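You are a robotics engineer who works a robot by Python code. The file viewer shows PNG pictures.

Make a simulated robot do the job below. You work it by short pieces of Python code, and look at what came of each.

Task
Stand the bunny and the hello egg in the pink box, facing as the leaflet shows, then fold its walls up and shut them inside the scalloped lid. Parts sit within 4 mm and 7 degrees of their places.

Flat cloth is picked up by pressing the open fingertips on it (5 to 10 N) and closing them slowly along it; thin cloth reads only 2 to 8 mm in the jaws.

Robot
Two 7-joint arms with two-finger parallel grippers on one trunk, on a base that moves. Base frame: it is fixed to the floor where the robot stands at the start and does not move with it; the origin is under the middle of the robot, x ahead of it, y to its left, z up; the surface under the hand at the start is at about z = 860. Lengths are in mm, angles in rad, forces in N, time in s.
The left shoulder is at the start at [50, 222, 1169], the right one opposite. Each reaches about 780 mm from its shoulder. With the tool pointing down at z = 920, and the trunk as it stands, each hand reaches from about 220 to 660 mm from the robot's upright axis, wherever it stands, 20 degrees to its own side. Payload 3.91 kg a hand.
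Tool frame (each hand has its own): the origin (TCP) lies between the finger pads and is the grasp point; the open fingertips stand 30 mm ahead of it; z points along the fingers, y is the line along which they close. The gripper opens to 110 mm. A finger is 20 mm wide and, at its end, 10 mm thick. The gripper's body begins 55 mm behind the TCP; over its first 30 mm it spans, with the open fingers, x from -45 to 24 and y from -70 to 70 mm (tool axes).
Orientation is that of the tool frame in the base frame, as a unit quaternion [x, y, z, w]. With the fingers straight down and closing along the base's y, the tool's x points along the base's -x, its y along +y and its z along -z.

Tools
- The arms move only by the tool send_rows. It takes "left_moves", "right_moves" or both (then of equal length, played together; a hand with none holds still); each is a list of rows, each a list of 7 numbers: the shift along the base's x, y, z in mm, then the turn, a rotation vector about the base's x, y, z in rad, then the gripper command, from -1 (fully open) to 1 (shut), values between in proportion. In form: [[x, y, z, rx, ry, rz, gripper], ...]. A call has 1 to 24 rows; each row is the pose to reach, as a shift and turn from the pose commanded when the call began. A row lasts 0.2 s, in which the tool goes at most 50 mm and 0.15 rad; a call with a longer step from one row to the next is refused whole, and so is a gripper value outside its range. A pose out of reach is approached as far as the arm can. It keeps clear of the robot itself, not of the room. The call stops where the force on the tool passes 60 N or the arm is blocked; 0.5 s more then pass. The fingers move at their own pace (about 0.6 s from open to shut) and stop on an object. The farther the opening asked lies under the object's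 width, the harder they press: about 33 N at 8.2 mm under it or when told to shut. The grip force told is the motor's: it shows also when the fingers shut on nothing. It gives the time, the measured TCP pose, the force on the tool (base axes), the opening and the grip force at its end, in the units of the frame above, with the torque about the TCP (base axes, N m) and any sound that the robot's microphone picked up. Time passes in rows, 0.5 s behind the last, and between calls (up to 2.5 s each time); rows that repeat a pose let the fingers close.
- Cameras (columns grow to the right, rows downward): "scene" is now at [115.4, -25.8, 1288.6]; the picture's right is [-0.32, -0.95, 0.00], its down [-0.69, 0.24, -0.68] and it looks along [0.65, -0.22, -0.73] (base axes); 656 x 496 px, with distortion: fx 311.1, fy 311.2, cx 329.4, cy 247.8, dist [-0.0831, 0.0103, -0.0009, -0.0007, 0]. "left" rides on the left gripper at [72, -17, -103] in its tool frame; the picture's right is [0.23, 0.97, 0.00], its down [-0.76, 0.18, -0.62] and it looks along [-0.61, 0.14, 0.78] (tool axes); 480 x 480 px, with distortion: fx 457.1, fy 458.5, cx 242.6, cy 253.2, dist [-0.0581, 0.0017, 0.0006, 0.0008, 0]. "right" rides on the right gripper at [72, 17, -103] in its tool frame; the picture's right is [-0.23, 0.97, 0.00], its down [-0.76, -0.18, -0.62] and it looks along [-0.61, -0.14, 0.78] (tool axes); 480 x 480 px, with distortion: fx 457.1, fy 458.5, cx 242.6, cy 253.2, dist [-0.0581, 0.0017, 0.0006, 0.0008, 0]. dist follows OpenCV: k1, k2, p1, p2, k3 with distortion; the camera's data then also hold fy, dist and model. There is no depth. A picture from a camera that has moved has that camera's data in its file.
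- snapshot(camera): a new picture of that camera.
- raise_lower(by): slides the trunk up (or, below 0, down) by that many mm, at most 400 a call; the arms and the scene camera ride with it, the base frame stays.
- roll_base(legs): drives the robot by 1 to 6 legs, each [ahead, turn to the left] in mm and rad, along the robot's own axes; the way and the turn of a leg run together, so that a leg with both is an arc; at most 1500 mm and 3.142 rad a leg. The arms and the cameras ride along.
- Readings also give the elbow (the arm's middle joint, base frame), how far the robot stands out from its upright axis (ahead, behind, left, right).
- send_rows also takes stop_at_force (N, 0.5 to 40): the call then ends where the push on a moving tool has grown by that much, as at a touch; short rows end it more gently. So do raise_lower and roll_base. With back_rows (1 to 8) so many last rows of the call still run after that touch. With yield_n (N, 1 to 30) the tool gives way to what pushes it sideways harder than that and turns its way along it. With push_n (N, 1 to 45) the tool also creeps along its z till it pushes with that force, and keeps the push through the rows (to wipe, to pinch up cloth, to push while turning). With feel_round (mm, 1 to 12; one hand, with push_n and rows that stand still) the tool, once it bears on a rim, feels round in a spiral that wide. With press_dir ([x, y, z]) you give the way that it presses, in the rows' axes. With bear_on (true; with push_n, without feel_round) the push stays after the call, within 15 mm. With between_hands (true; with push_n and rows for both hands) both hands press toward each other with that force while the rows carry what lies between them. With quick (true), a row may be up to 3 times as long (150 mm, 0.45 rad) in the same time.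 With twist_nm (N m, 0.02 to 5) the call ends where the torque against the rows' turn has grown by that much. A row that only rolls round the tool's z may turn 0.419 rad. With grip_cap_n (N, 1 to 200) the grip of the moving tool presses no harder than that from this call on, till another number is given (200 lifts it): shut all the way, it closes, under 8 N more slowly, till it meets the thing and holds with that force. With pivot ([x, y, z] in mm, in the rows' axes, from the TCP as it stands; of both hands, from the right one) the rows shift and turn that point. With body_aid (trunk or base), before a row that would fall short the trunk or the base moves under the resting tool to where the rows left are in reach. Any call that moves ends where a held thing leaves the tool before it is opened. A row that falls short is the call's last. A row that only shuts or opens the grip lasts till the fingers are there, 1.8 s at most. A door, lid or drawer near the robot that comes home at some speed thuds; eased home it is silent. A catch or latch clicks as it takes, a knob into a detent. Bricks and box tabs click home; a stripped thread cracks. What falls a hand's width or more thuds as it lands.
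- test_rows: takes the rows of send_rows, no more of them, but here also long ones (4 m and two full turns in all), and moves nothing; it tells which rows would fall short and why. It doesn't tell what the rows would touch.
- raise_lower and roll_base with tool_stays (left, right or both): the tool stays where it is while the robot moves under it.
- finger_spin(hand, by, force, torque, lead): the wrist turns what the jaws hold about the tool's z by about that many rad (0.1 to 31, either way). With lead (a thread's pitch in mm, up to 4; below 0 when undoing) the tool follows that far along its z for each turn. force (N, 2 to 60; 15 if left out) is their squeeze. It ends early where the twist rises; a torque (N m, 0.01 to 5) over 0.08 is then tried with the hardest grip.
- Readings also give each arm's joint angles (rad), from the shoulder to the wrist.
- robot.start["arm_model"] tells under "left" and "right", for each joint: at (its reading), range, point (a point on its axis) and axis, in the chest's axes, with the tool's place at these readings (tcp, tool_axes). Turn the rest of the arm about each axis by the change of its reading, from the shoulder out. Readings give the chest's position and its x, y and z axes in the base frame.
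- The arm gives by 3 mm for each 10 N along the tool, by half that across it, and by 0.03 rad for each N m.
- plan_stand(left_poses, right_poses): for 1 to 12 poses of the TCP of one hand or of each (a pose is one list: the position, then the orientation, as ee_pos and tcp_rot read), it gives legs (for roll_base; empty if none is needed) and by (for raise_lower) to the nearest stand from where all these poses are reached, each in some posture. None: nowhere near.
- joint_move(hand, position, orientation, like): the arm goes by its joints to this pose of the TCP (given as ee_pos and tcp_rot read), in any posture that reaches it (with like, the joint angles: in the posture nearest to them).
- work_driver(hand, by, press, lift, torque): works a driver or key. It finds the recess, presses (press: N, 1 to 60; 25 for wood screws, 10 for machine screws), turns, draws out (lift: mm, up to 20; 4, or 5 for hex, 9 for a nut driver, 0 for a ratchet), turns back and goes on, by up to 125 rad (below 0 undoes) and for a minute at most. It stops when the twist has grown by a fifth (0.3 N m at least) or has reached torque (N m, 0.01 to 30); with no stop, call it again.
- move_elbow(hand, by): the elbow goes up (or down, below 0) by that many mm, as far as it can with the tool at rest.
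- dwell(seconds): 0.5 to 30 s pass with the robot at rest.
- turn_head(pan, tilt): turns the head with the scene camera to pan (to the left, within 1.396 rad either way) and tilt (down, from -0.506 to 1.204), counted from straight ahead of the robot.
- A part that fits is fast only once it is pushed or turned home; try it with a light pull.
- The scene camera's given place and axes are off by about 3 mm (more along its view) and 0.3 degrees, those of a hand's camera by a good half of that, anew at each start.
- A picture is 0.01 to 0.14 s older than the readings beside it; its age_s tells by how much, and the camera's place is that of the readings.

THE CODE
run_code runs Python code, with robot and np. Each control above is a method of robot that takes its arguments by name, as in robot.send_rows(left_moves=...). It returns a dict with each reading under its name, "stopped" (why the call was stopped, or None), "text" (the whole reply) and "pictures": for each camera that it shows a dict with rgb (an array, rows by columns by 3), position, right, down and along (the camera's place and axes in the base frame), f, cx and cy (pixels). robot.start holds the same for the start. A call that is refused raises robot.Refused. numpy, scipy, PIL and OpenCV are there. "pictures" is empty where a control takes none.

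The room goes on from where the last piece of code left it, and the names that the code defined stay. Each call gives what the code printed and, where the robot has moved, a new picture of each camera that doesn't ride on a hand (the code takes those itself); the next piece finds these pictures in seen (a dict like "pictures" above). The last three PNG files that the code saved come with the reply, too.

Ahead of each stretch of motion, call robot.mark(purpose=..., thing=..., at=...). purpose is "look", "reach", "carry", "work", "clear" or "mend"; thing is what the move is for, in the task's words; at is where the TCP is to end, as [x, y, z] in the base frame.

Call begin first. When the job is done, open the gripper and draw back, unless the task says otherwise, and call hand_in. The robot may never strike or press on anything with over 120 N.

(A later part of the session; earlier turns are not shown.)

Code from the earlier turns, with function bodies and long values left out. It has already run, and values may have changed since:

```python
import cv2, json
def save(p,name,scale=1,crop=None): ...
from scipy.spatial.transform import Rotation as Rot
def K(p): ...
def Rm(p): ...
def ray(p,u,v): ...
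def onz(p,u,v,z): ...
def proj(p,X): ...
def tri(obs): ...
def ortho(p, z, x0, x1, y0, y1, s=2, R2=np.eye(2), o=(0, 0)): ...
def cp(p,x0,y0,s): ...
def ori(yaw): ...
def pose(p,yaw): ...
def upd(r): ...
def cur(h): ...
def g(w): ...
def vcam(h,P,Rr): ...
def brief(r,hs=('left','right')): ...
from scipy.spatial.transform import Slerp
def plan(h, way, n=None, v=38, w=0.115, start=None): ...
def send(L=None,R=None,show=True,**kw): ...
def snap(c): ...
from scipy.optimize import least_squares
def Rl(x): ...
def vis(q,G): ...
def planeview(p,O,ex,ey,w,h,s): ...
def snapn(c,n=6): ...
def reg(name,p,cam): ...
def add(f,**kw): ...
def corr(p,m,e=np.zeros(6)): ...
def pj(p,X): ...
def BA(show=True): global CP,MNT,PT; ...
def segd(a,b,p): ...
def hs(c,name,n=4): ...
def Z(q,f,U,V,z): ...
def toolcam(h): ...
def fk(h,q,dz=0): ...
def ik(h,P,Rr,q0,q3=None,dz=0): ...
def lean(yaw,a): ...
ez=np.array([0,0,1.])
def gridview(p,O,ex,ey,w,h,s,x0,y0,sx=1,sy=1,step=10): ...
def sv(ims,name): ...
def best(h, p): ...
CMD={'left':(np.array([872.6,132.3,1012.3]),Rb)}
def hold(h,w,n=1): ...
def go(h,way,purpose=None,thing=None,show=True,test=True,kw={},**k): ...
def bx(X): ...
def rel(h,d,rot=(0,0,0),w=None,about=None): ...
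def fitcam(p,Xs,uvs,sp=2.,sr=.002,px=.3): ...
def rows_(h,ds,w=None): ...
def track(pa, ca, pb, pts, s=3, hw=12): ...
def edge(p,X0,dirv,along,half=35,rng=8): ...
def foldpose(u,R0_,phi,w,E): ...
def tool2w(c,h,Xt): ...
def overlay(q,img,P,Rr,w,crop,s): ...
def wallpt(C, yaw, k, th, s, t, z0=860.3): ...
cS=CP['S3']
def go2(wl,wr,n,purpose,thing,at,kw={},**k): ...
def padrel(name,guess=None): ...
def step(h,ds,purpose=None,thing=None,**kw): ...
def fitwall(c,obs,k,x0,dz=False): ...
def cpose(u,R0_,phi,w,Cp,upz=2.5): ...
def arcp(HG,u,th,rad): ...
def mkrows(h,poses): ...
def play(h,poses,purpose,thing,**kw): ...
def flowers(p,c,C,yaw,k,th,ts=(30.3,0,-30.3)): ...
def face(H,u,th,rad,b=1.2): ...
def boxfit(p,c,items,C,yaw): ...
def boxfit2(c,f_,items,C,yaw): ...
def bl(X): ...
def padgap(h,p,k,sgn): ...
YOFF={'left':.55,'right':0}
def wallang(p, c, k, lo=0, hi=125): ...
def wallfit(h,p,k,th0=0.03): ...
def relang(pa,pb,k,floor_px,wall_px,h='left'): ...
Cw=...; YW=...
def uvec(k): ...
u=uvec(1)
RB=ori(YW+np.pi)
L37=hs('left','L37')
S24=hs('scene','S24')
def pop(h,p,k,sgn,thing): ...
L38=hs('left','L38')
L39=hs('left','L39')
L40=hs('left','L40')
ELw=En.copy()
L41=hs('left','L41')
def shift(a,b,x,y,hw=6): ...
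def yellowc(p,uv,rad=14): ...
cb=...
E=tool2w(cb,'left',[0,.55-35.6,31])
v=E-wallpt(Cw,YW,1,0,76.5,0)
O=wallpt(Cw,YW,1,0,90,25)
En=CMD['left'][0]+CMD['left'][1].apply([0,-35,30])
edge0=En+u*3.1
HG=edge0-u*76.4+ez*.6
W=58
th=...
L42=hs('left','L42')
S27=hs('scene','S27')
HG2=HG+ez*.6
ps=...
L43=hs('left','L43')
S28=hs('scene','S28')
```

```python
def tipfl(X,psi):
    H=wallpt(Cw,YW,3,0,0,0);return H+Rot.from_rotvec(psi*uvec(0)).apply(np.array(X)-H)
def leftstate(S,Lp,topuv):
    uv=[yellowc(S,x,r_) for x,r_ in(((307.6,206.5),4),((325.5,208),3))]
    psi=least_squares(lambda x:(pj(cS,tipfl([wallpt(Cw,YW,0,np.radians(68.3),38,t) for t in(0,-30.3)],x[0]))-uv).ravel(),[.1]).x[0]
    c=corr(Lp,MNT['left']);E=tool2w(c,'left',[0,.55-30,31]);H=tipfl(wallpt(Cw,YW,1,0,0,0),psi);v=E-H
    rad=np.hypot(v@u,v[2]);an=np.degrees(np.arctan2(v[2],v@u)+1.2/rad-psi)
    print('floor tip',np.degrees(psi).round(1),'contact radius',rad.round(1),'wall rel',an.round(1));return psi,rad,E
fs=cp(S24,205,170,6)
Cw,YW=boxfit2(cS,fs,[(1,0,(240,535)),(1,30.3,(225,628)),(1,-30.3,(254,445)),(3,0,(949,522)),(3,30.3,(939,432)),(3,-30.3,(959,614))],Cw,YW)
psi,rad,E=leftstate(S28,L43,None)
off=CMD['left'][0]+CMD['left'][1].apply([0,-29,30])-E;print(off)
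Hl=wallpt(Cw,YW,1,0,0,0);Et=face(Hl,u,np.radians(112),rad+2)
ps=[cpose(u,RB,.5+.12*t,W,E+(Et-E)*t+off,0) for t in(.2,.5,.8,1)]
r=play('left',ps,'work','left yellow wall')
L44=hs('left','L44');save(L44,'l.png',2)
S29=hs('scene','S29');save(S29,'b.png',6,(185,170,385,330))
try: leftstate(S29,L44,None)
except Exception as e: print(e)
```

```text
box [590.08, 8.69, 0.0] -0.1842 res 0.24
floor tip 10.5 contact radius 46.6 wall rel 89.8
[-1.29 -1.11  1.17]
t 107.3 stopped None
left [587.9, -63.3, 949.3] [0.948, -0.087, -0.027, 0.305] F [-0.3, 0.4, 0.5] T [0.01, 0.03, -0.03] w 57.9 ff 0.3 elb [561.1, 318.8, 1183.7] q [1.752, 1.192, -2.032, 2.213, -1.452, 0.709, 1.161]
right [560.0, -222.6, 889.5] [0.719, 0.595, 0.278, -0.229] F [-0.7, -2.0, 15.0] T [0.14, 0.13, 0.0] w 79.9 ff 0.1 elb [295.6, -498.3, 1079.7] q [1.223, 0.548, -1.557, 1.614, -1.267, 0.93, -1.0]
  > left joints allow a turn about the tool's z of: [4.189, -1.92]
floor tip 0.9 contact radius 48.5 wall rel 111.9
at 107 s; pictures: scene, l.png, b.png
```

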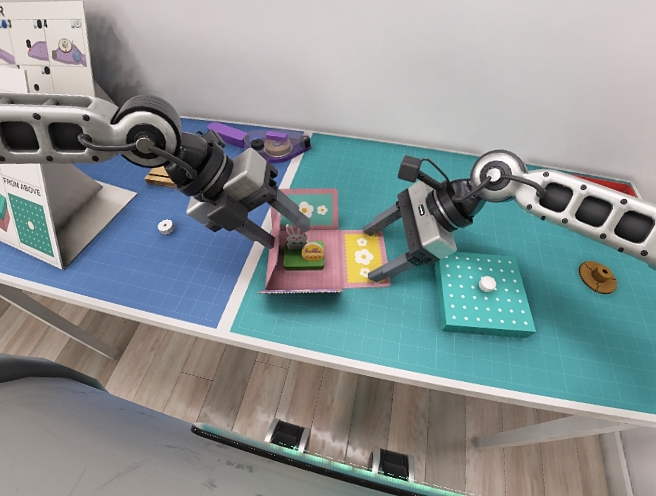

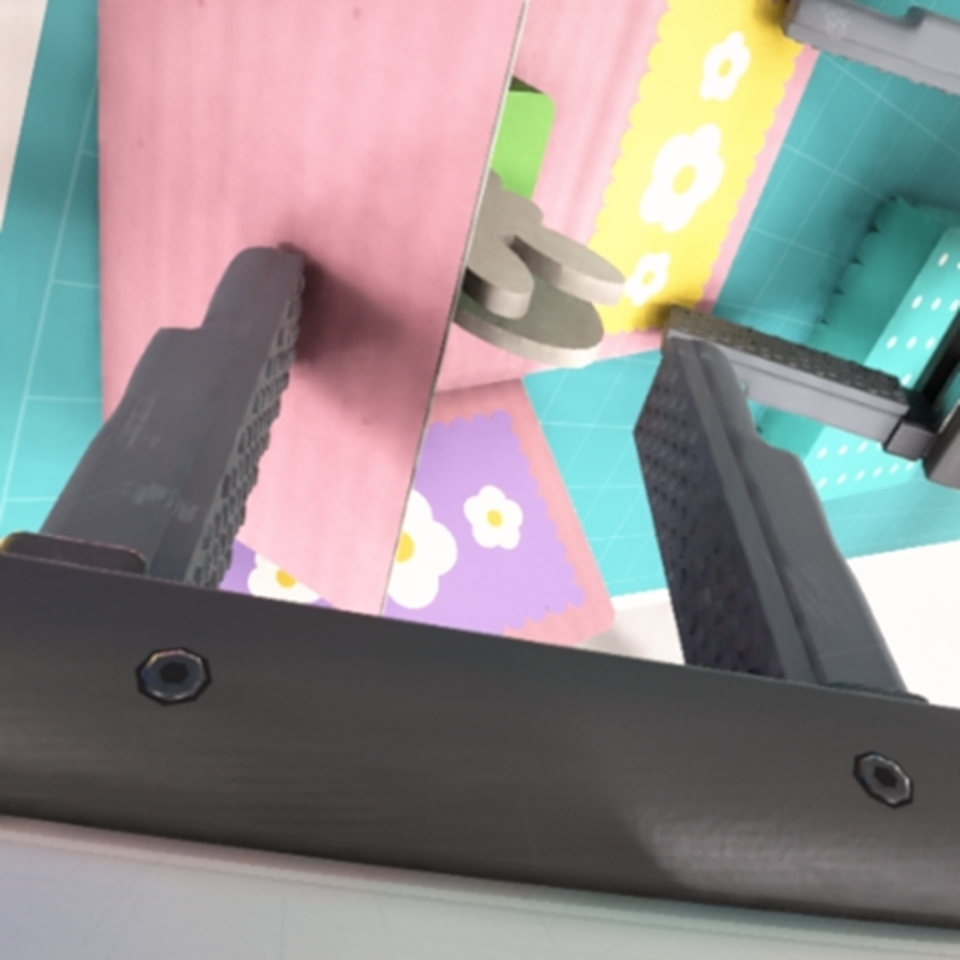

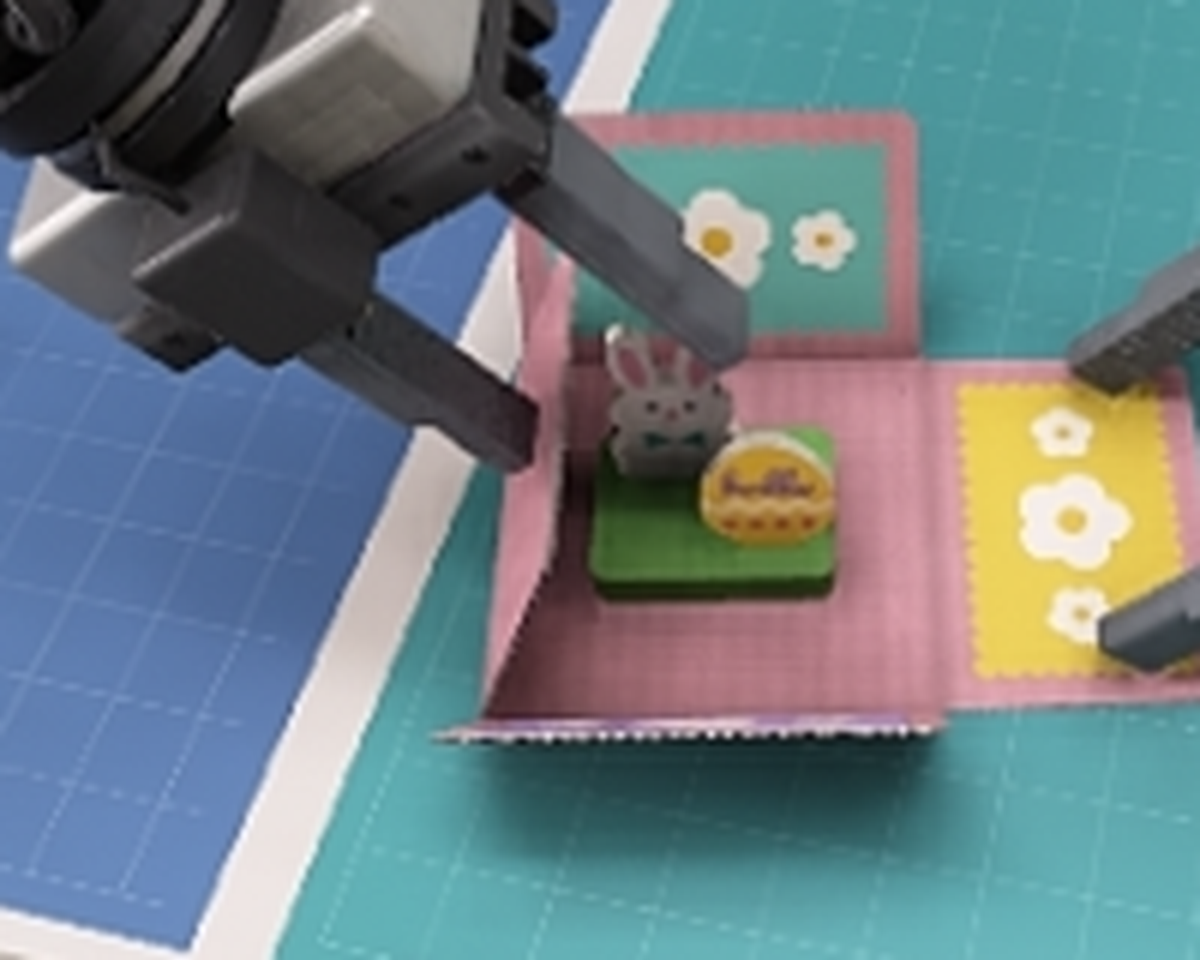

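```python
r=upd(robot.dwell(seconds=18));print(r['t'],r['left_wrist_force'],r['left_finger_force'])
ps=[cpose(u,RB,ph,W,face(Hl,u,np.radians(th),rd)+off,0) for th,rd,ph in((106,49,.62),(96,50,.6),(86,51,.58),(76,53,.56))]
r=play('left',ps,'clear','left yellow wall')
L45=hs('left','L45');save(L45,'l.png',2)
S30=hs('scene','S30');save(S30,'b.png',6,(185,170,385,330));print(wallang(S30,cS,1,50,100))
```

```text
125.3 [0.2, 0.3, 0.3] 0.5
t 126.5 stopped None
left [592.5, -36.0, 952.8] [0.957, -0.089, -0.024, 0.276] F [0.4, -0.3, 0.8] T [-0.01, 0.01, 0.04] w 57.9 ff 0.1 elb [546.6, 336.0, 1184.2] q [1.784, 1.269, -2.021, 2.227, -1.429, 0.815, 1.108]
right [560.0, -222.5, 889.5] [0.719, 0.595, 0.278, -0.229] F [-1.0, -1.1, 14.9] T [0.16, 0.15, 0.0] w 79.9 ff 0.1 elb [293.3, -498.8, 1079.5] q [1.223, 0.548, -1.557, 1.614, -1.267, 0.93, -1.0]
  > left joints allow a turn about the tool's z of: [4.014, -1.92]
77.0
at 127 s; pictures: scene, l.png, b.png
```

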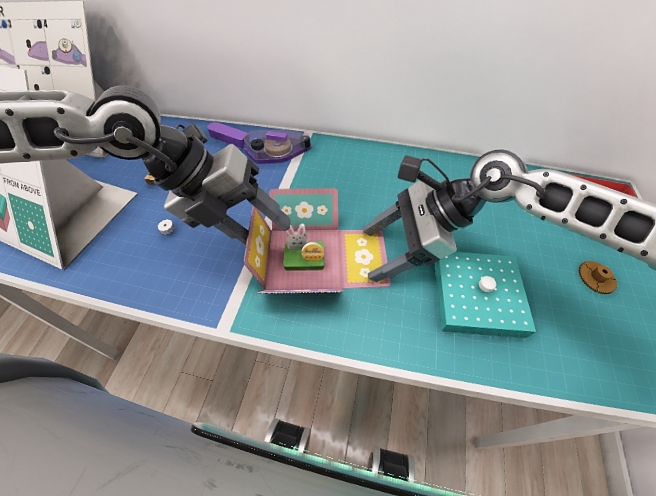

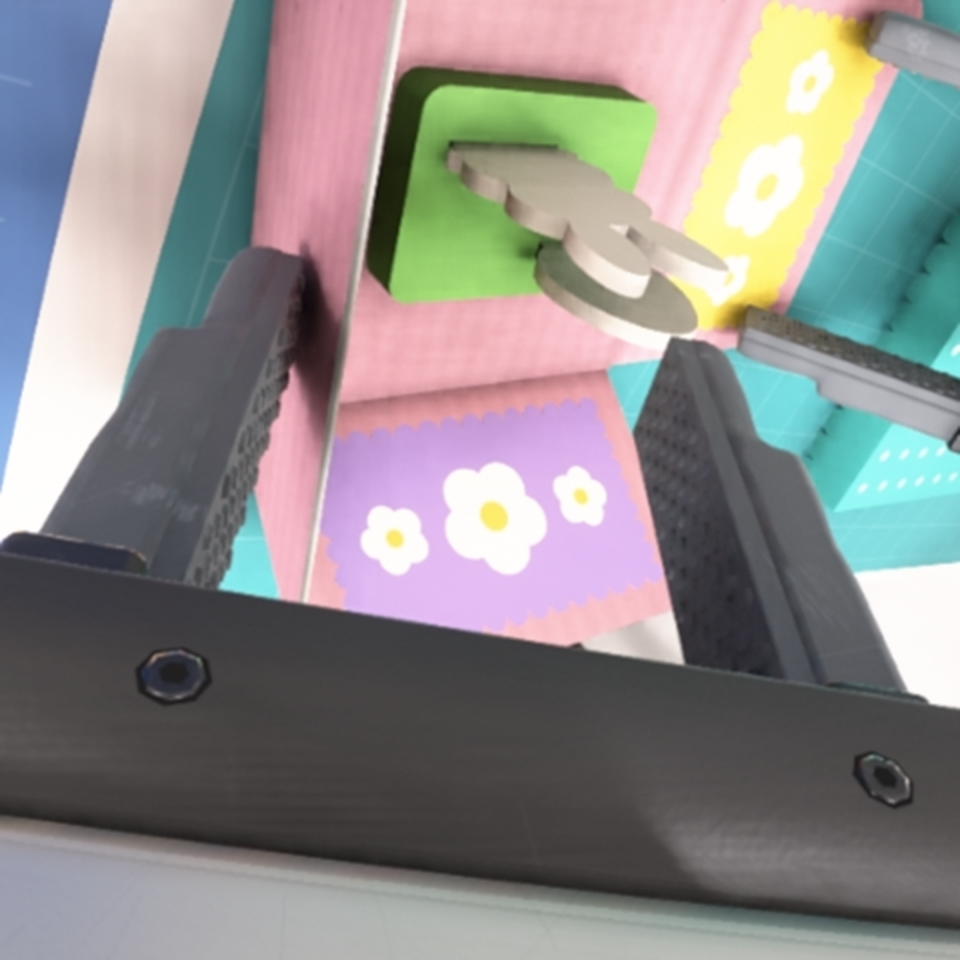

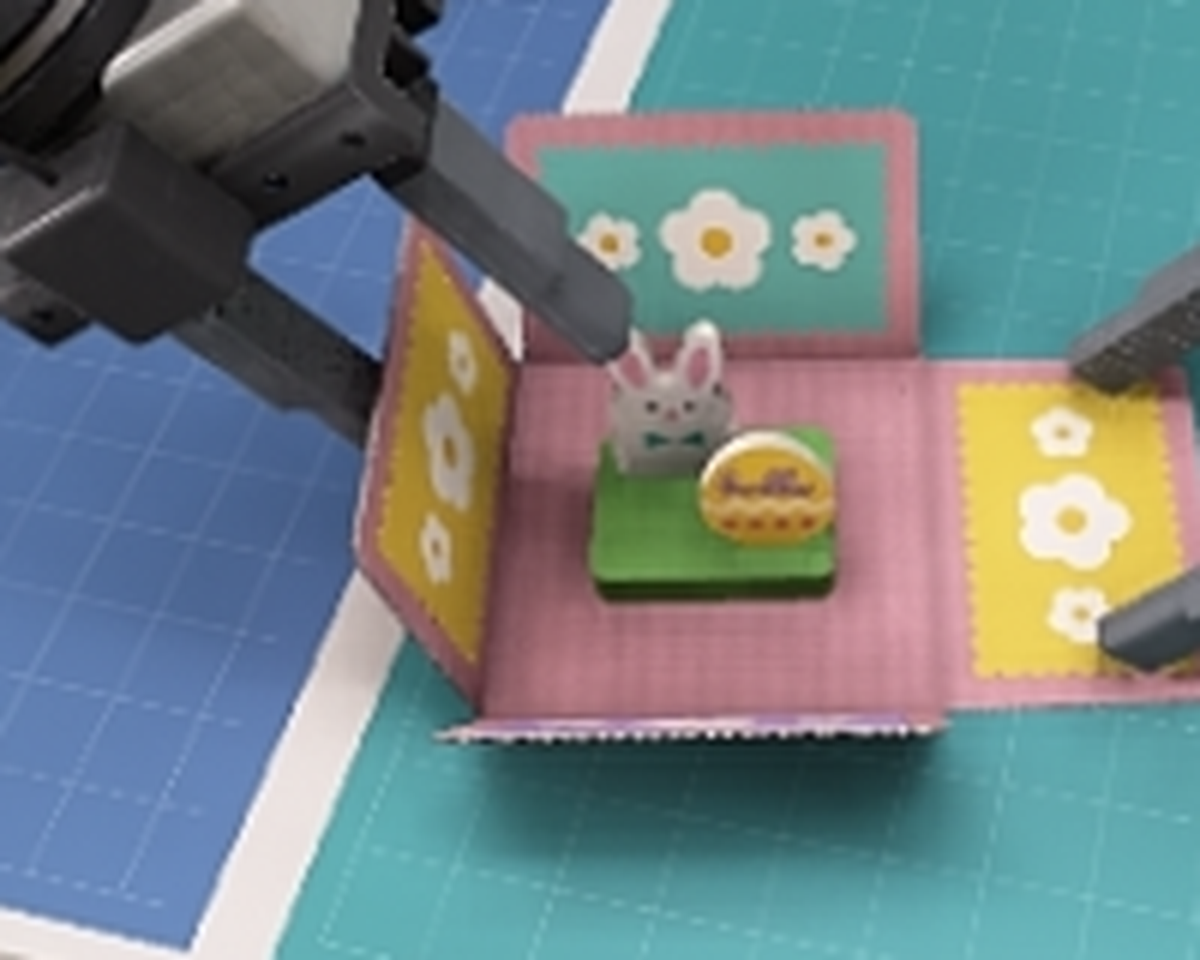

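```python
ps=[cpose(u,RB,ph,W,face(Hl,u,np.radians(th),rd)+off,0) for th,rd,ph in((68,55,.56),(60,60,.55),(55,70,.52),(55,84,.47),(62,98,.42))]
r=play('left',ps,'clear','left yellow wall')
L46=hs('left','L46');save(L46,'l.png',2)
S31=hs('scene','S31');save(S31,'b.png',6,(185,170,385,330));print(wallang(S31,cS,1,40,100),wallang(S31,cS,0,50,100),wallang(S31,cS,2,45,70))
```

```text
t 127.9 stopped None
left [597.8, -8.4, 986.6] [0.974, -0.09, -0.018, 0.209] F [-0.1, 0.6, 0.1] T [-0.01, 0.04, -0.01] w 57.9 ff 0.0 elb [536.9, 344.6, 1191.6] q [1.885, 1.311, -1.951, 2.251, -1.389, 1.07, 1.148]
right [560.0, -222.5, 889.5] [0.719, 0.595, 0.278, -0.229] F [-1.2, -2.3, 14.3] T [0.16, 0.13, 0.0] w 79.9 ff 0.1 elb [293.3, -498.8, 1079.5] q [1.223, 0.548, -1.557, 1.614, -1.267, 0.93, -1.0]
  > left joints allow a turn about the tool's z of: [4.014, -1.745]
99.5 67.5 59.25
at 128 s; pictures: scene, l.png, b.png
```

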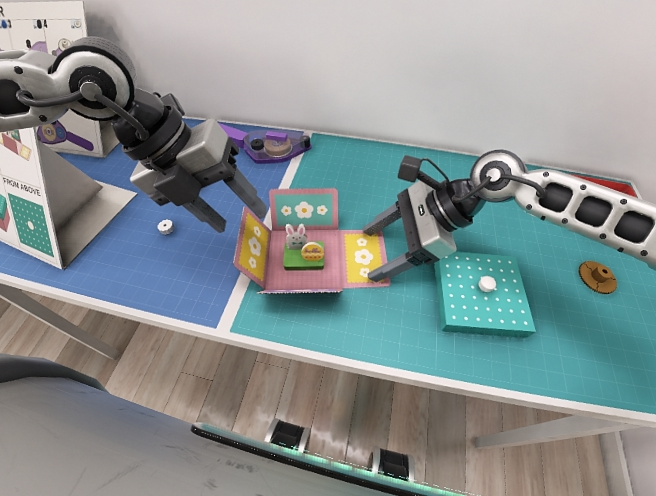

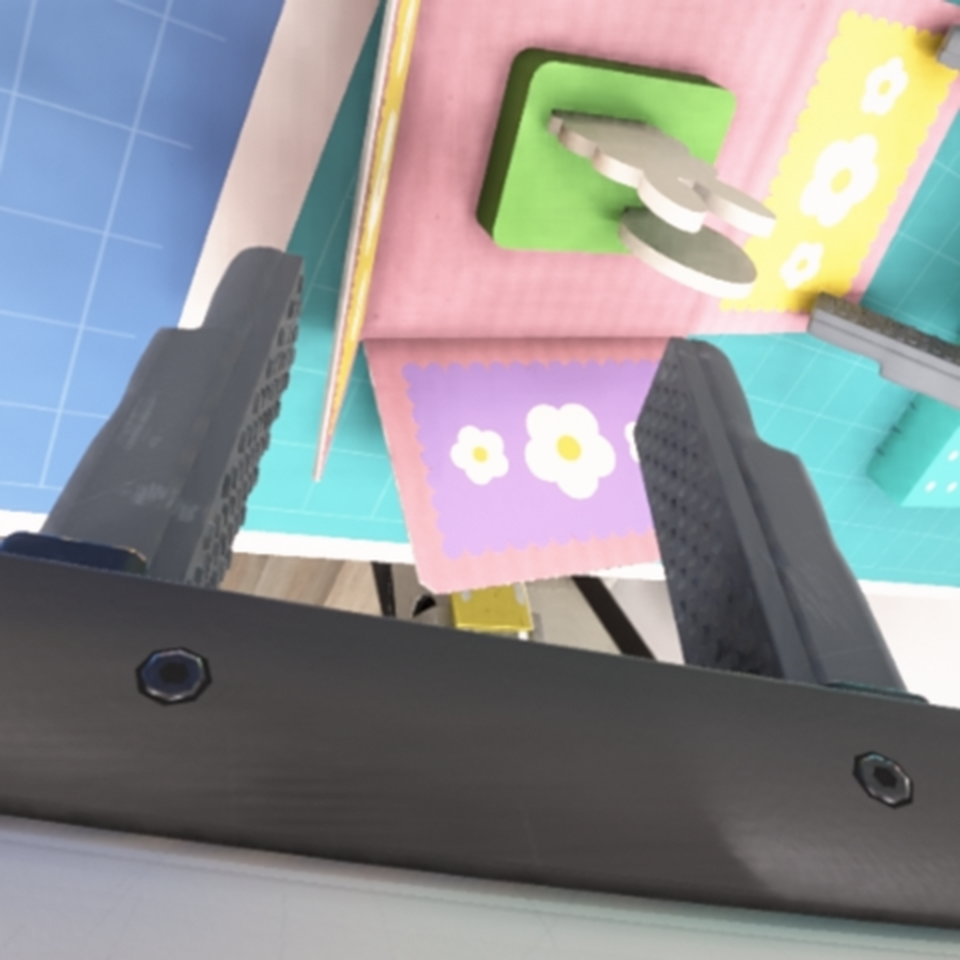

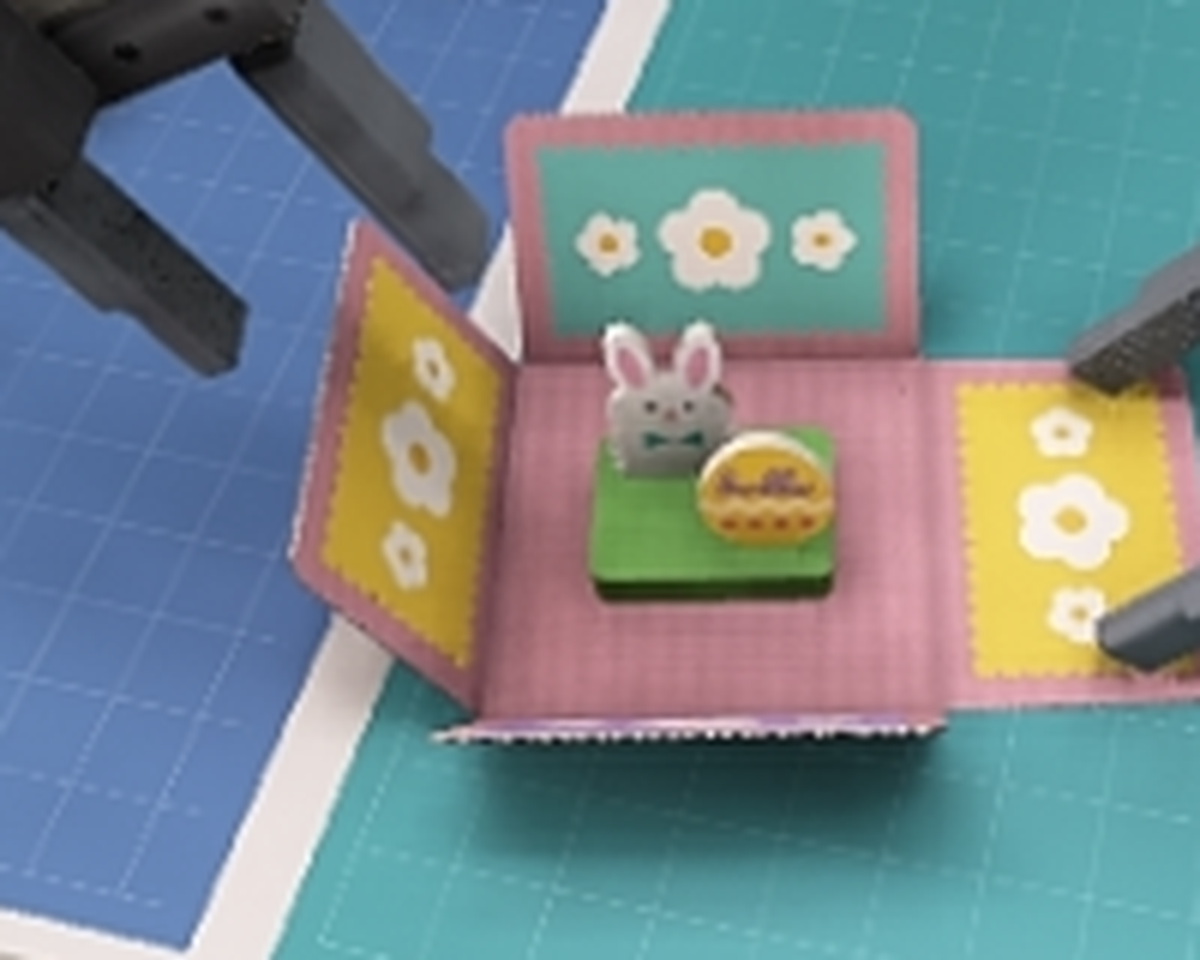

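```python
print('left',wallang(S31,cS,1,50,75))
def B2W(a,l,h): return Cw+uvec(0)*a+uvec(1)*l+ez*(860+h)
Rk=lean(YW+np.pi/2,-0.40);Pk=B2W(0,52,1)-Rk.apply([-10,0,30]);axk=-Rk.apply([0,0,1])
P,Rr=CMD['left'];sl=Slerp([0,1],Rot.concatenate([Rr,Rk]))
r=go('left',[(Pk+axk*108,sl(.6),60),(Pk+axk*88,Rk,62),(Pk+axk*40,Rk,62),(Pk+axk*8,Rk,62)],'reach','pink box (hold it down)',v=22,w=.125)
L47=hs('left','L47');save(L47,'l.png',2)
S32=hs('scene','S32');save(S32,'b.png',6,(185,170,385,330));print(bl(tool2w(corr(L47,MNT['left']),'left',[-10,0,31])))
```

```text
left 64.5
t 131.9 stopped None
left [591.1, -41.5, 900.0] [-0.625, 0.755, -0.125, -0.155] F [0.2, 0.2, 0.4] T [-0.03, -0.04, -0.03] w 60.9 ff 0.0 elb [577.7, 301.8, 1172.9] q [1.651, 1.121, -2.025, 2.169, -1.642, 0.848, -0.286]
  > left joints allow a turn about the tool's z of: [2.618, -3.142]
cmd [592.26 -42.81 899.89] rows 18
[-0.2, 55.2, 867.6]
at 132 s; pictures: scene, l.png, b.png
```

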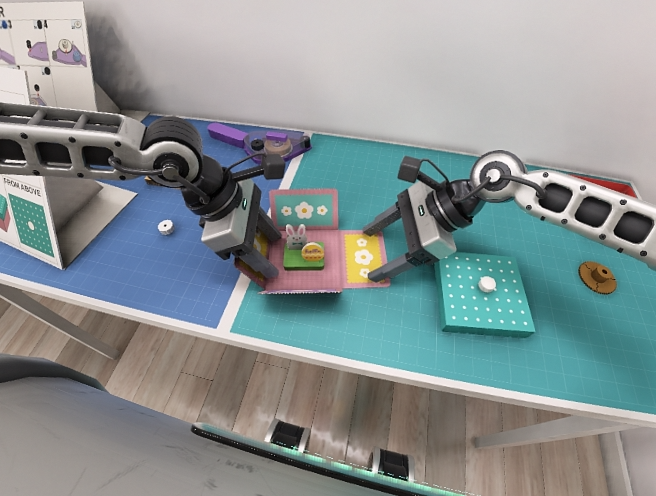

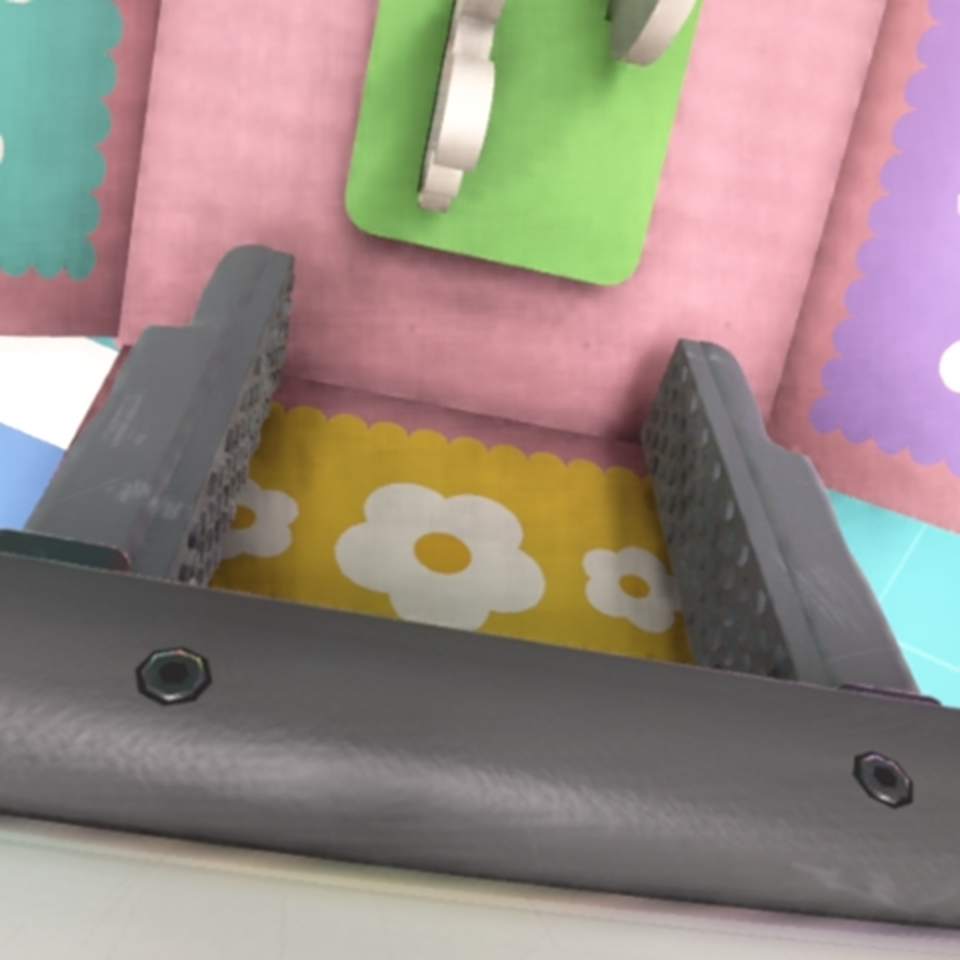

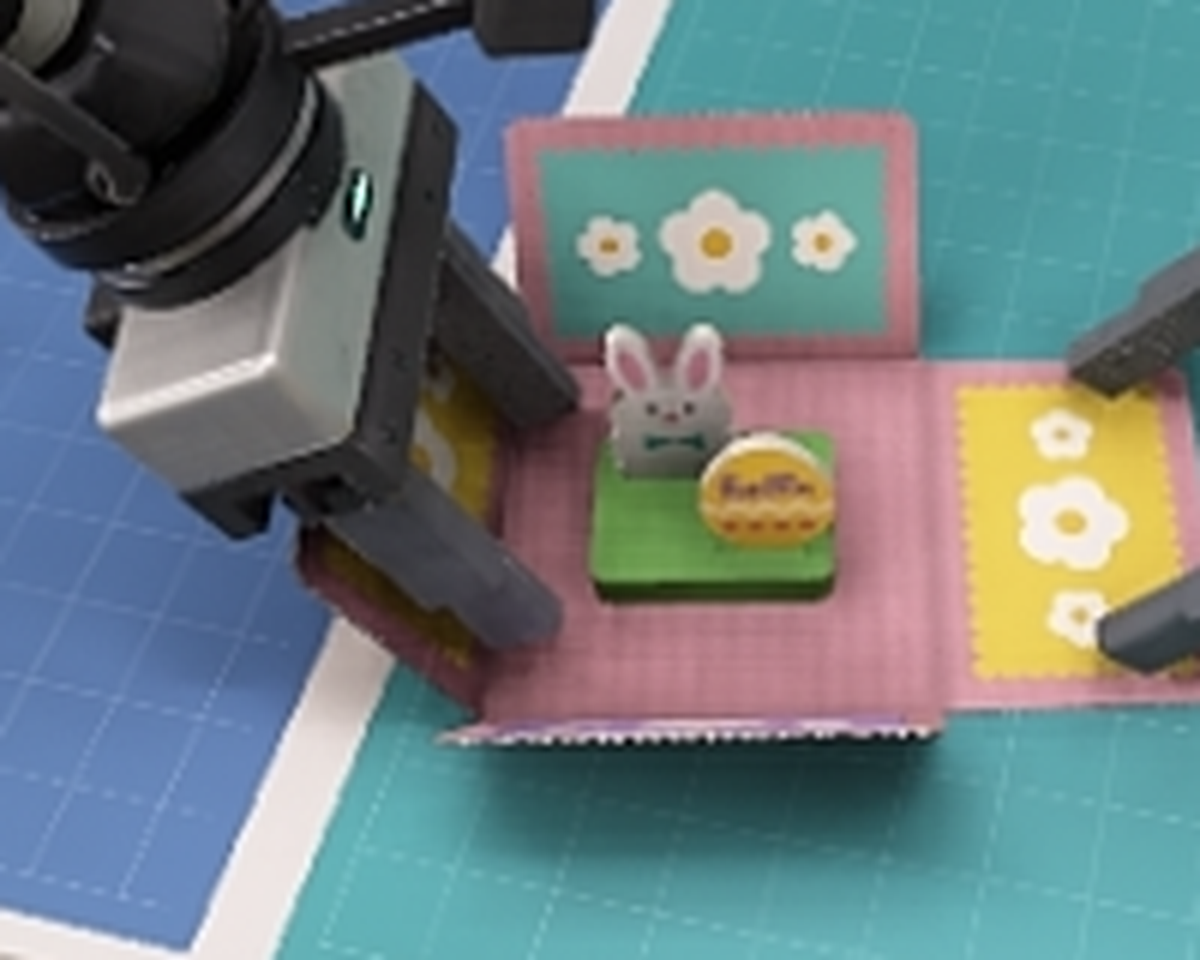

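```python
ul=uvec(1)
r=step('left',[-ul*2.5-ez*4,-ul*4.5-ez*7,-ul*4.7-ez*9.5,-ul*4.7-ez*11],'work','pink box (hold it down)')
if 6<r['left_wrist_force'][2]<25:
    u=uvec(3);RC=ori(YW-np.pi);W=58
    Ph,Rh,_=cpose(u,RC,.035,W,Cw+u*(135.7+4)+ez*869,0)
    P,Rr=CMD['right'];sl=Slerp([0,1],Rot.concatenate([Rr,Rh]))
    r=go('right',[(P+ez*22,Rr,80),((P+Ph)/2+ez*40+u*8,sl(.5),68),(Ph+ez*14,Rh,W),(Ph,Rh,W)],'reach','right yellow wall',v=16,w=.125)
    R6=hs('right','R6');save(R6,'r.png',2)
    S33=hs('scene','S33');save(S33,'b.png',6,(225,170,425,330));print(wallang(S33,cS,3,-5,20))
```

```text
t 132.9 stopped None
left [590.8, -45.9, 894.0] [-0.624, 0.755, -0.128, -0.154] F [-0.6, 1.4, 9.1] T [0.02, 0.03, -0.04] w 60.9 ff 0.0 elb [582.5, 294.3, 1175.1] q [1.656, 1.087, -2.063, 2.154, -1.663, 0.812, -0.267]
right [560.0, -222.5, 889.5] [0.719, 0.595, 0.278, -0.228] F [0.3, -0.7, 14.0] T [0.15, 0.14, 0.04] w 79.9 ff 0.0 elb [293.3, -498.8, 1079.5] q [1.222, 0.546, -1.557, 1.611, -1.267, 0.93, -1.004]
  > left joints allow a turn about the tool's z of: [2.618, -3.142]
t 136.8 stopped None
right [560.5, -210.9, 898.9] [0.996, -0.092, 0.0, -0.016] F [-0.6, -0.9, -0.1] T [0.01, 0.02, 0.0] w 57.9 ff 0.0 elb [380.3, -428.0, 1166.1] q [1.569, 0.19, -1.84, 1.593, -1.56, 1.274, 1.124]
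  > right joints allow a turn about the tool's z of: [1.92, -4.014]
cmd [ 561.24 -209.3   900.  ] rows 17
-0.25
at 137 s; pictures: scene, r.png, b.png
```

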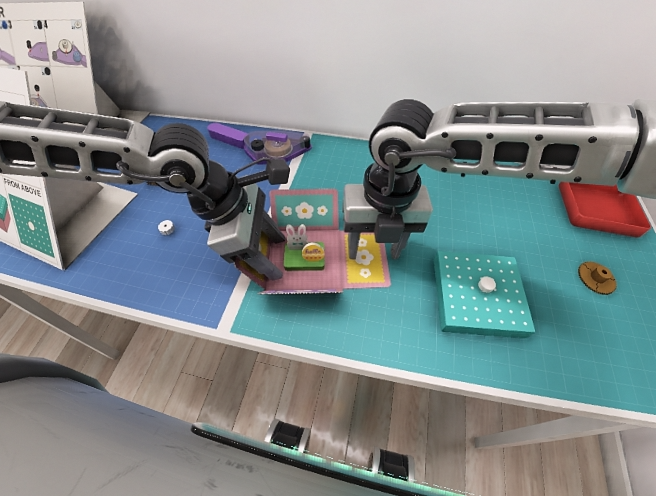

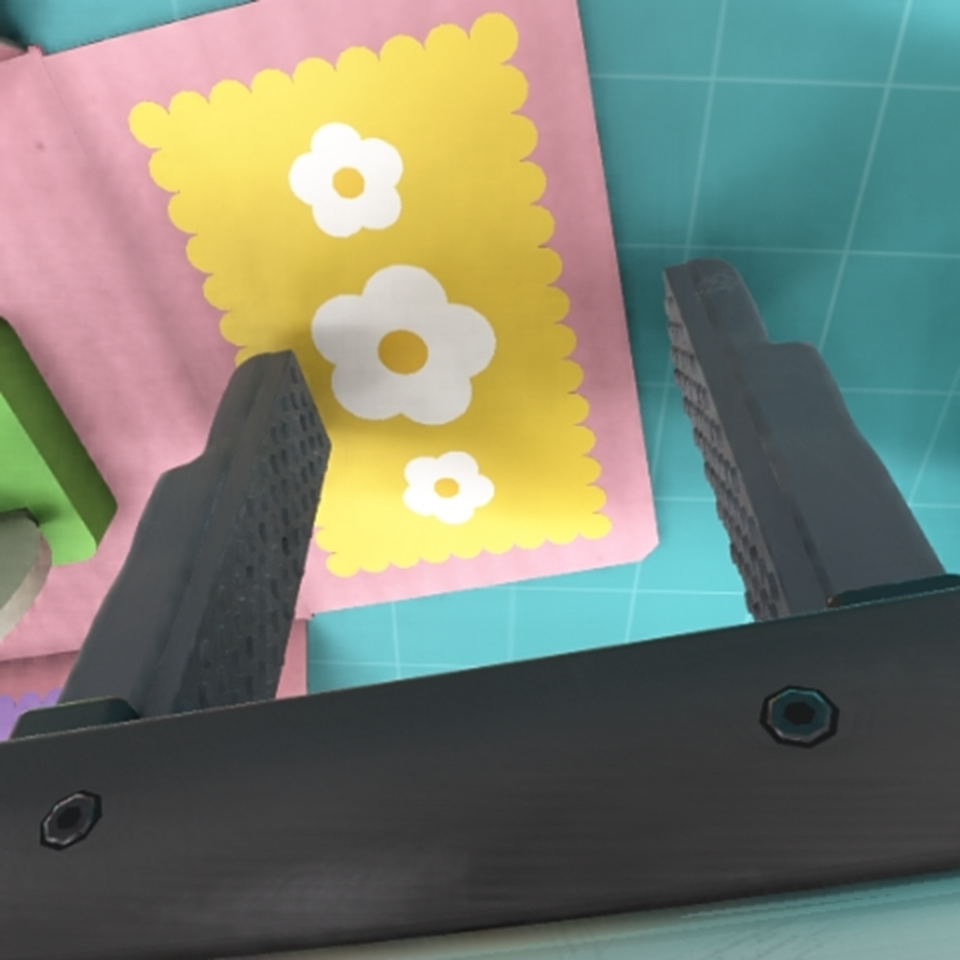

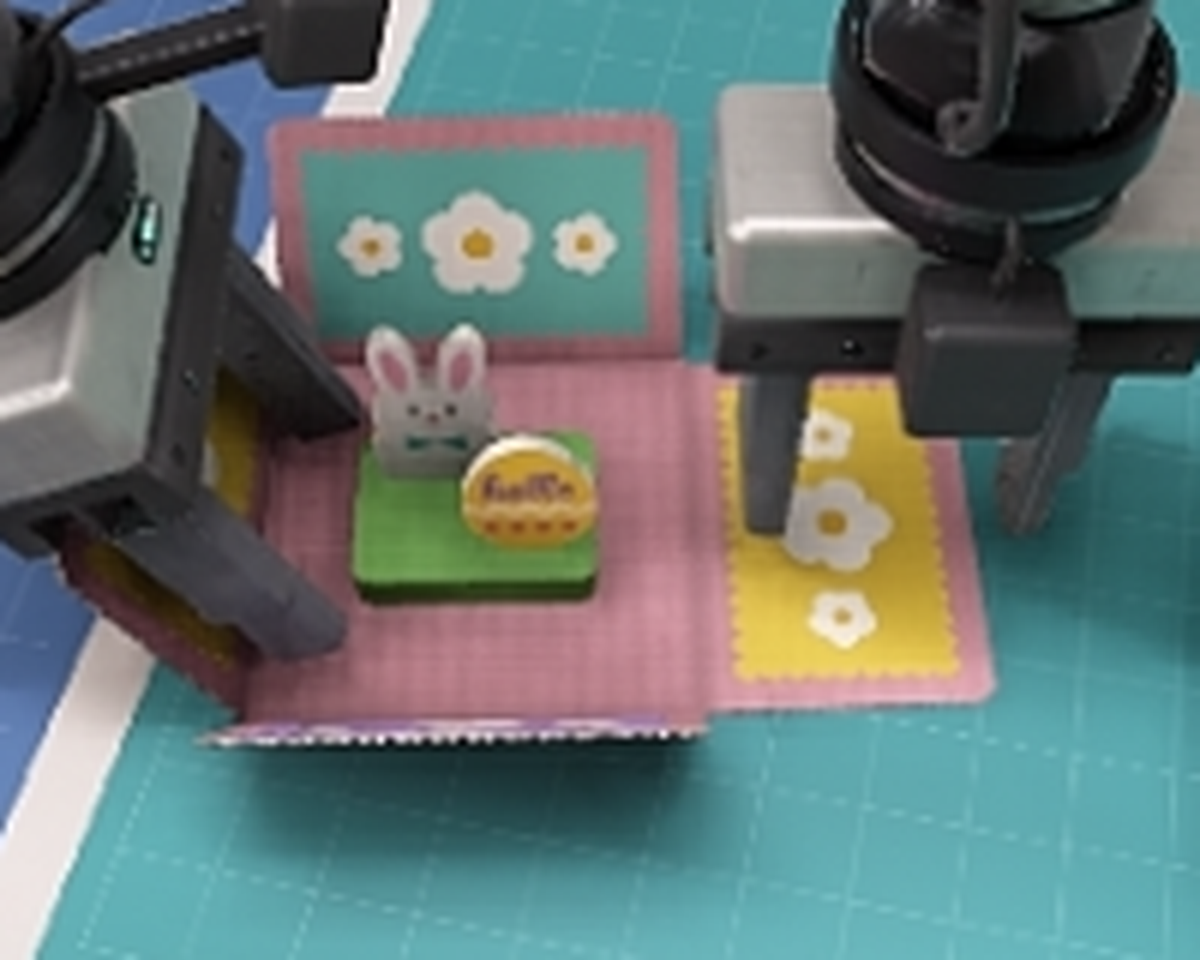

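```python
TR=corr(toolcam('right'),MNT['right']);f6=cp(R6,0,0,2)
tp=[onz(TR,*f6(*x)[1:],30) for x in((289,350),(664,269),(331,444))];print(tp);YOFF['right']=(tp[0][1]+tp[1][1])/2
gap,side,hz,tl=padgap('right',R6,3,1);hr=cur('right')[0][2]-30-39*tl-859.6;print(hr)
hz=(hz+hr)/2;m=gap-3
assert 1<gap<10
r=step('right',[-u*m*.6-ez*hz*.45,-u*m-ez*(hz-1),-u*m-ez*(hz+.6),-u*m-ez*(hz+1.5)],'reach','right yellow wall')
R7=hs('right','R7');gp=padgap('right',R7,3,1)
```

```text
[array([  8.64, -31.21,  30.  ]), array([ 8.72, 29.2 , 30.  ]), array([-10.34, -30.62,  30.  ])]
fit [ 0.55 -0.65 -0.72  0.23  0.46 -0.5 ] max px 0.17174263902811052
gap 6.42 side 1.10 height 7.84 tilt 0.0317
8.063850637602968
t 137.7 stopped None
left [590.9, -46.4, 894.0] [-0.624, 0.755, -0.128, -0.155] F [0.1, 0.9, 7.9] T [0.0, 0.01, -0.03] w 60.9 ff 0.1 elb [582.5, 294.3, 1175.1] q [1.655, 1.089, -2.063, 2.154, -1.665, 0.808, -0.267]
right [561.4, -207.1, 890.9] [0.996, -0.092, 0.0, -0.015] F [-1.8, -0.2, 4.1] T [-0.13, 0.07, -0.05] w 57.9 ff 0.4 elb [383.3, -424.4, 1164.4] q [1.555, 0.175, -1.847, 1.58, -1.573, 1.264, 1.127]
  > right joints allow a turn about the tool's z of: [2.269, -4.014]
fit [ 0.26 -0.1  -0.66  0.14  0.44 -0.55] max px 0.18928260243592376
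gap 2.73 side 1.29 height -0.28 tilt 0.0321
at 138 s; pictures: scene
```

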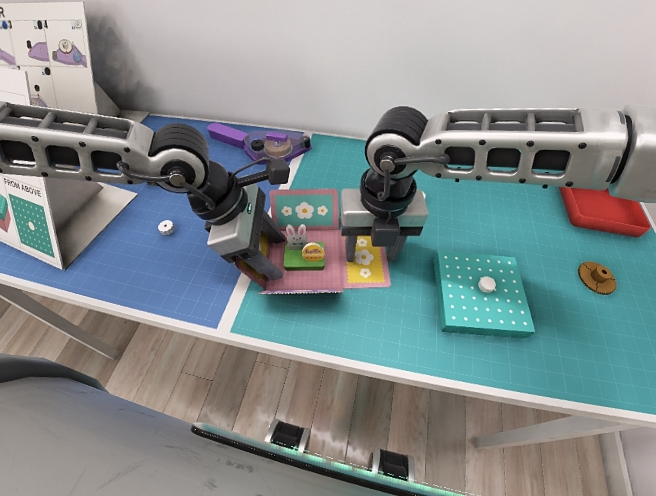

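```python
En=CMD['right'][0]+CMD['right'][1].apply([0,29,30])
edge0=En-u*2.7+ez*1.0;HG=edge0-u*76.4+ez*.6
ps=[cpose(u,RC,.033,W,edge0+u*1.2-ez*.6,0),cpose(u,RC,.033,W,edge0-u*.8-ez*.5,0),cpose(u,RC,.04,W,edge0-u*2.7-ez*.2,0)]
for th,ph,rad in((2.3,.08,73.0),(5,.14,72.5),(10,.22,72.2),(17,.3,72)): ps.append(cpose(u,RC,ph,W,arcp(HG,u,np.radians(th),rad),1.5))
r=play('right',ps,'work','right yellow wall')
R8=hs('right','R8');save(R8,'r.png',2)
S34=hs('scene','S34');save(S34,'b.png',6,(225,170,425,330));print(wallang(S34,cS,3,-5,30))
```

```text
t 140.2 stopped None
left [591.1, -46.4, 893.9] [-0.624, 0.755, -0.128, -0.154] F [-0.9, 2.0, 9.5] T [0.02, 0.01, 0.0] w 60.9 ff 0.0 elb [585.7, 292.8, 1175.5] q [1.655, 1.087, -2.063, 2.154, -1.663, 0.81, -0.265]
right [564.4, -203.6, 916.9] [0.985, -0.091, 0.014, -0.146] F [-0.1, 0.3, 0.3] T [0.0, 0.02, -0.02] w 57.9 ff 0.0 elb [357.2, -461.8, 1149.9] q [1.51, 0.333, -1.73, 1.653, -1.485, 1.143, 1.009]
  > right joints allow a turn about the tool's z of: [2.618, -4.014]
1.0
at 140 s; pictures: scene, r.png, b.png
```

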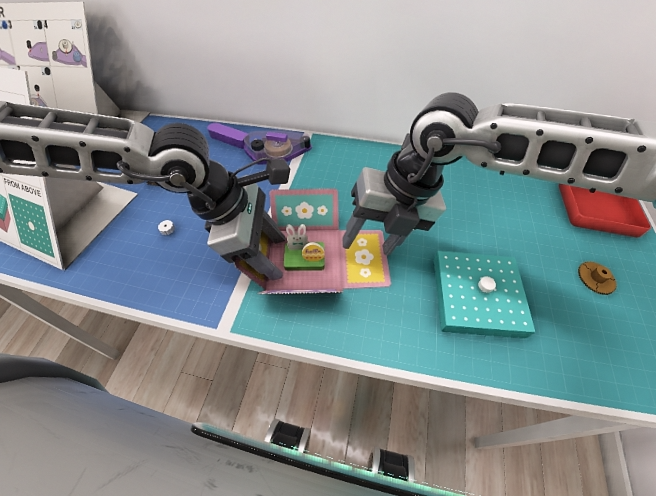

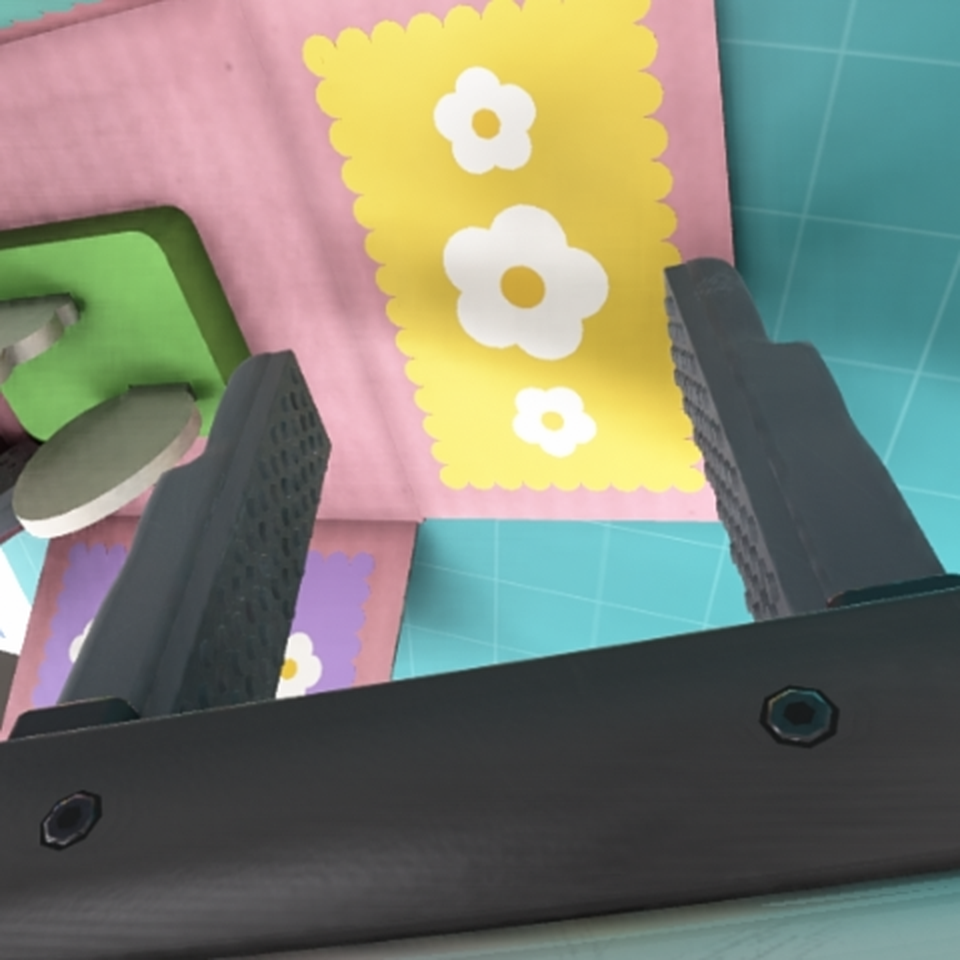

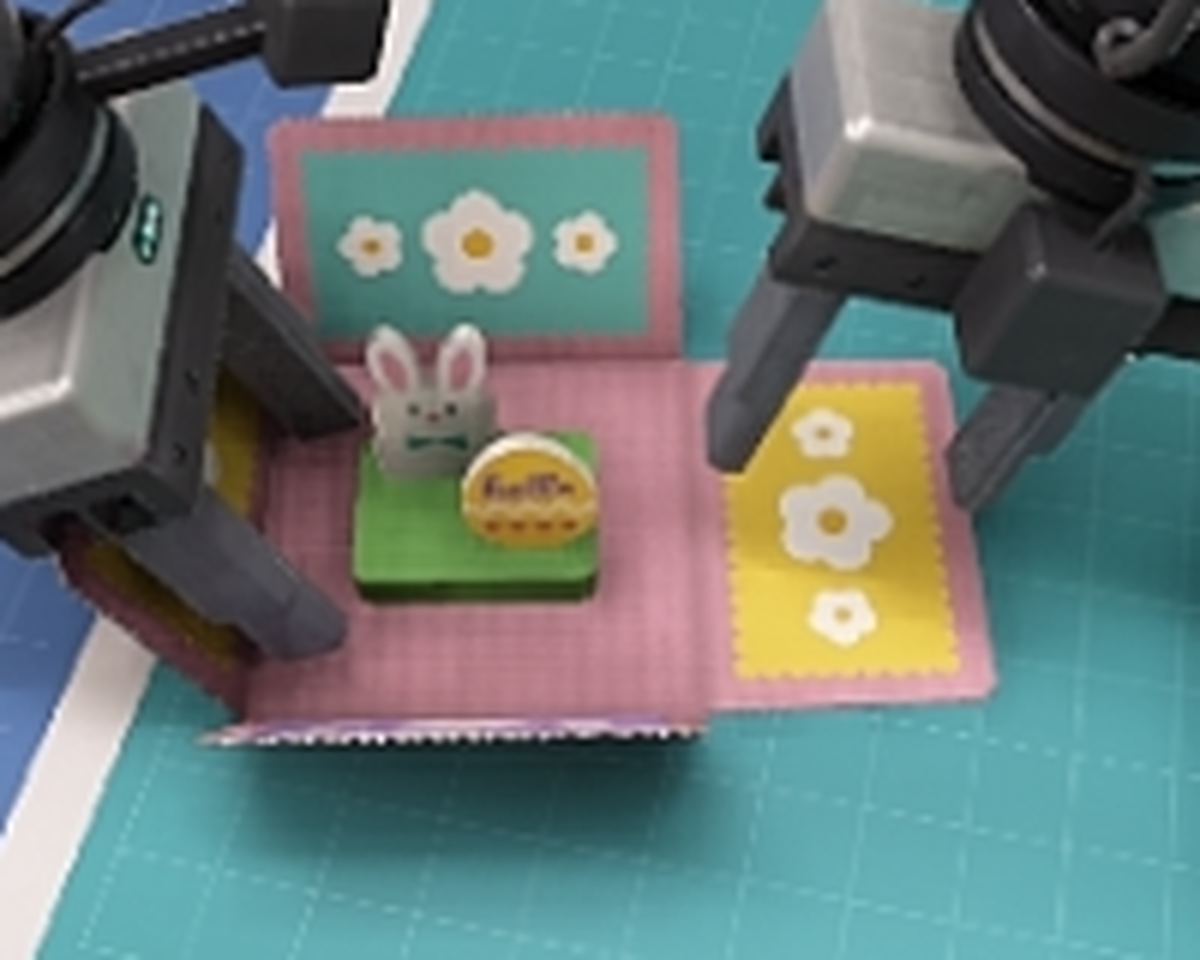

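```python
th,cb=relang(R6,R8,3,[(40,146,860.3),(310,617,860.3),(293,603,860.3),(12,325,861)],[(348,182),(403,351),(447,488),(500,28),(148,118),(600,528),(345,567),(530,125),(440,40)],h='right')
print([shift(S33,S34,*x) for x in((387,283),(365,272),(343,286),(312,251))])
ps=[cpose(u,RC,.19,W,edge0-u*2+ez*18,0),cpose(u,RC,.08,W,edge0+u*2.5+ez*10,0),cpose(u,RC,.033,W,edge0+u*3+ez*3,0),cpose(u,RC,.033,W,edge0+u*2.2-ez*.5,0),cpose(u,RC,.033,W,edge0-u*.5-ez*.5,0),cpose(u,RC,.04,W,edge0-u*2.5-ez*.2,0)]
for th,ph,rad in((2.3,.08,73.2),(5,.14,72.8),(10,.22,72.5),(17,.3,72.3)): ps.append(cpose(u,RC,ph,W,arcp(HG,u,np.radians(th),rad),1.5))
r=play('right',ps,'work','right yellow wall')
R9=hs('right','R9');save(R9,'r.png',2)
S35=hs('scene','S35');save(S35,'b.png',6,(225,170,425,330));print(wallang(S35,cS,3,-5,30))
```

```text
fit [ 0.28 -0.33 -0.37  0.18  0.41 -0.53] max px 0.1711668585140842
[0.26, 0.64, 0.8, 0.9, 1.0, 0.98, 0.99, 0.87, 1.0, 0.72, 1.0, 1.0, 0.53]
deg 1.1 res 17.33
[array([ 0. , -0.7]), array([ 0.1, -0.4]), array([ 0. , -0.1]), array([ 0. , -0.1])]
t 142.6 stopped None
left [591.3, -46.3, 893.9] [-0.625, 0.755, -0.127, -0.153] F [-0.7, 3.4, 8.8] T [0.04, 0.02, 0.0] w 60.9 ff 0.0 elb [581.2, 295.5, 1170.3] q [1.667, 1.093, -2.058, 2.159, -1.653, 0.824, -0.267]
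right [564.6, -208.6, 918.7] [0.986, -0.095, 0.014, -0.139] F [-0.9, -5.8, 1.5] T [-0.28, 0.05, -0.01] w 59.0 ff 2.7 elb [355.9, -464.9, 1156.5] q [1.546, 0.333, -1.756, 1.656, -1.461, 1.138, 1.014]
  > right joints allow a turn about the tool's z of: [2.618, -4.014]
19.75
at 143 s; pictures: scene, r.png, b.png
```

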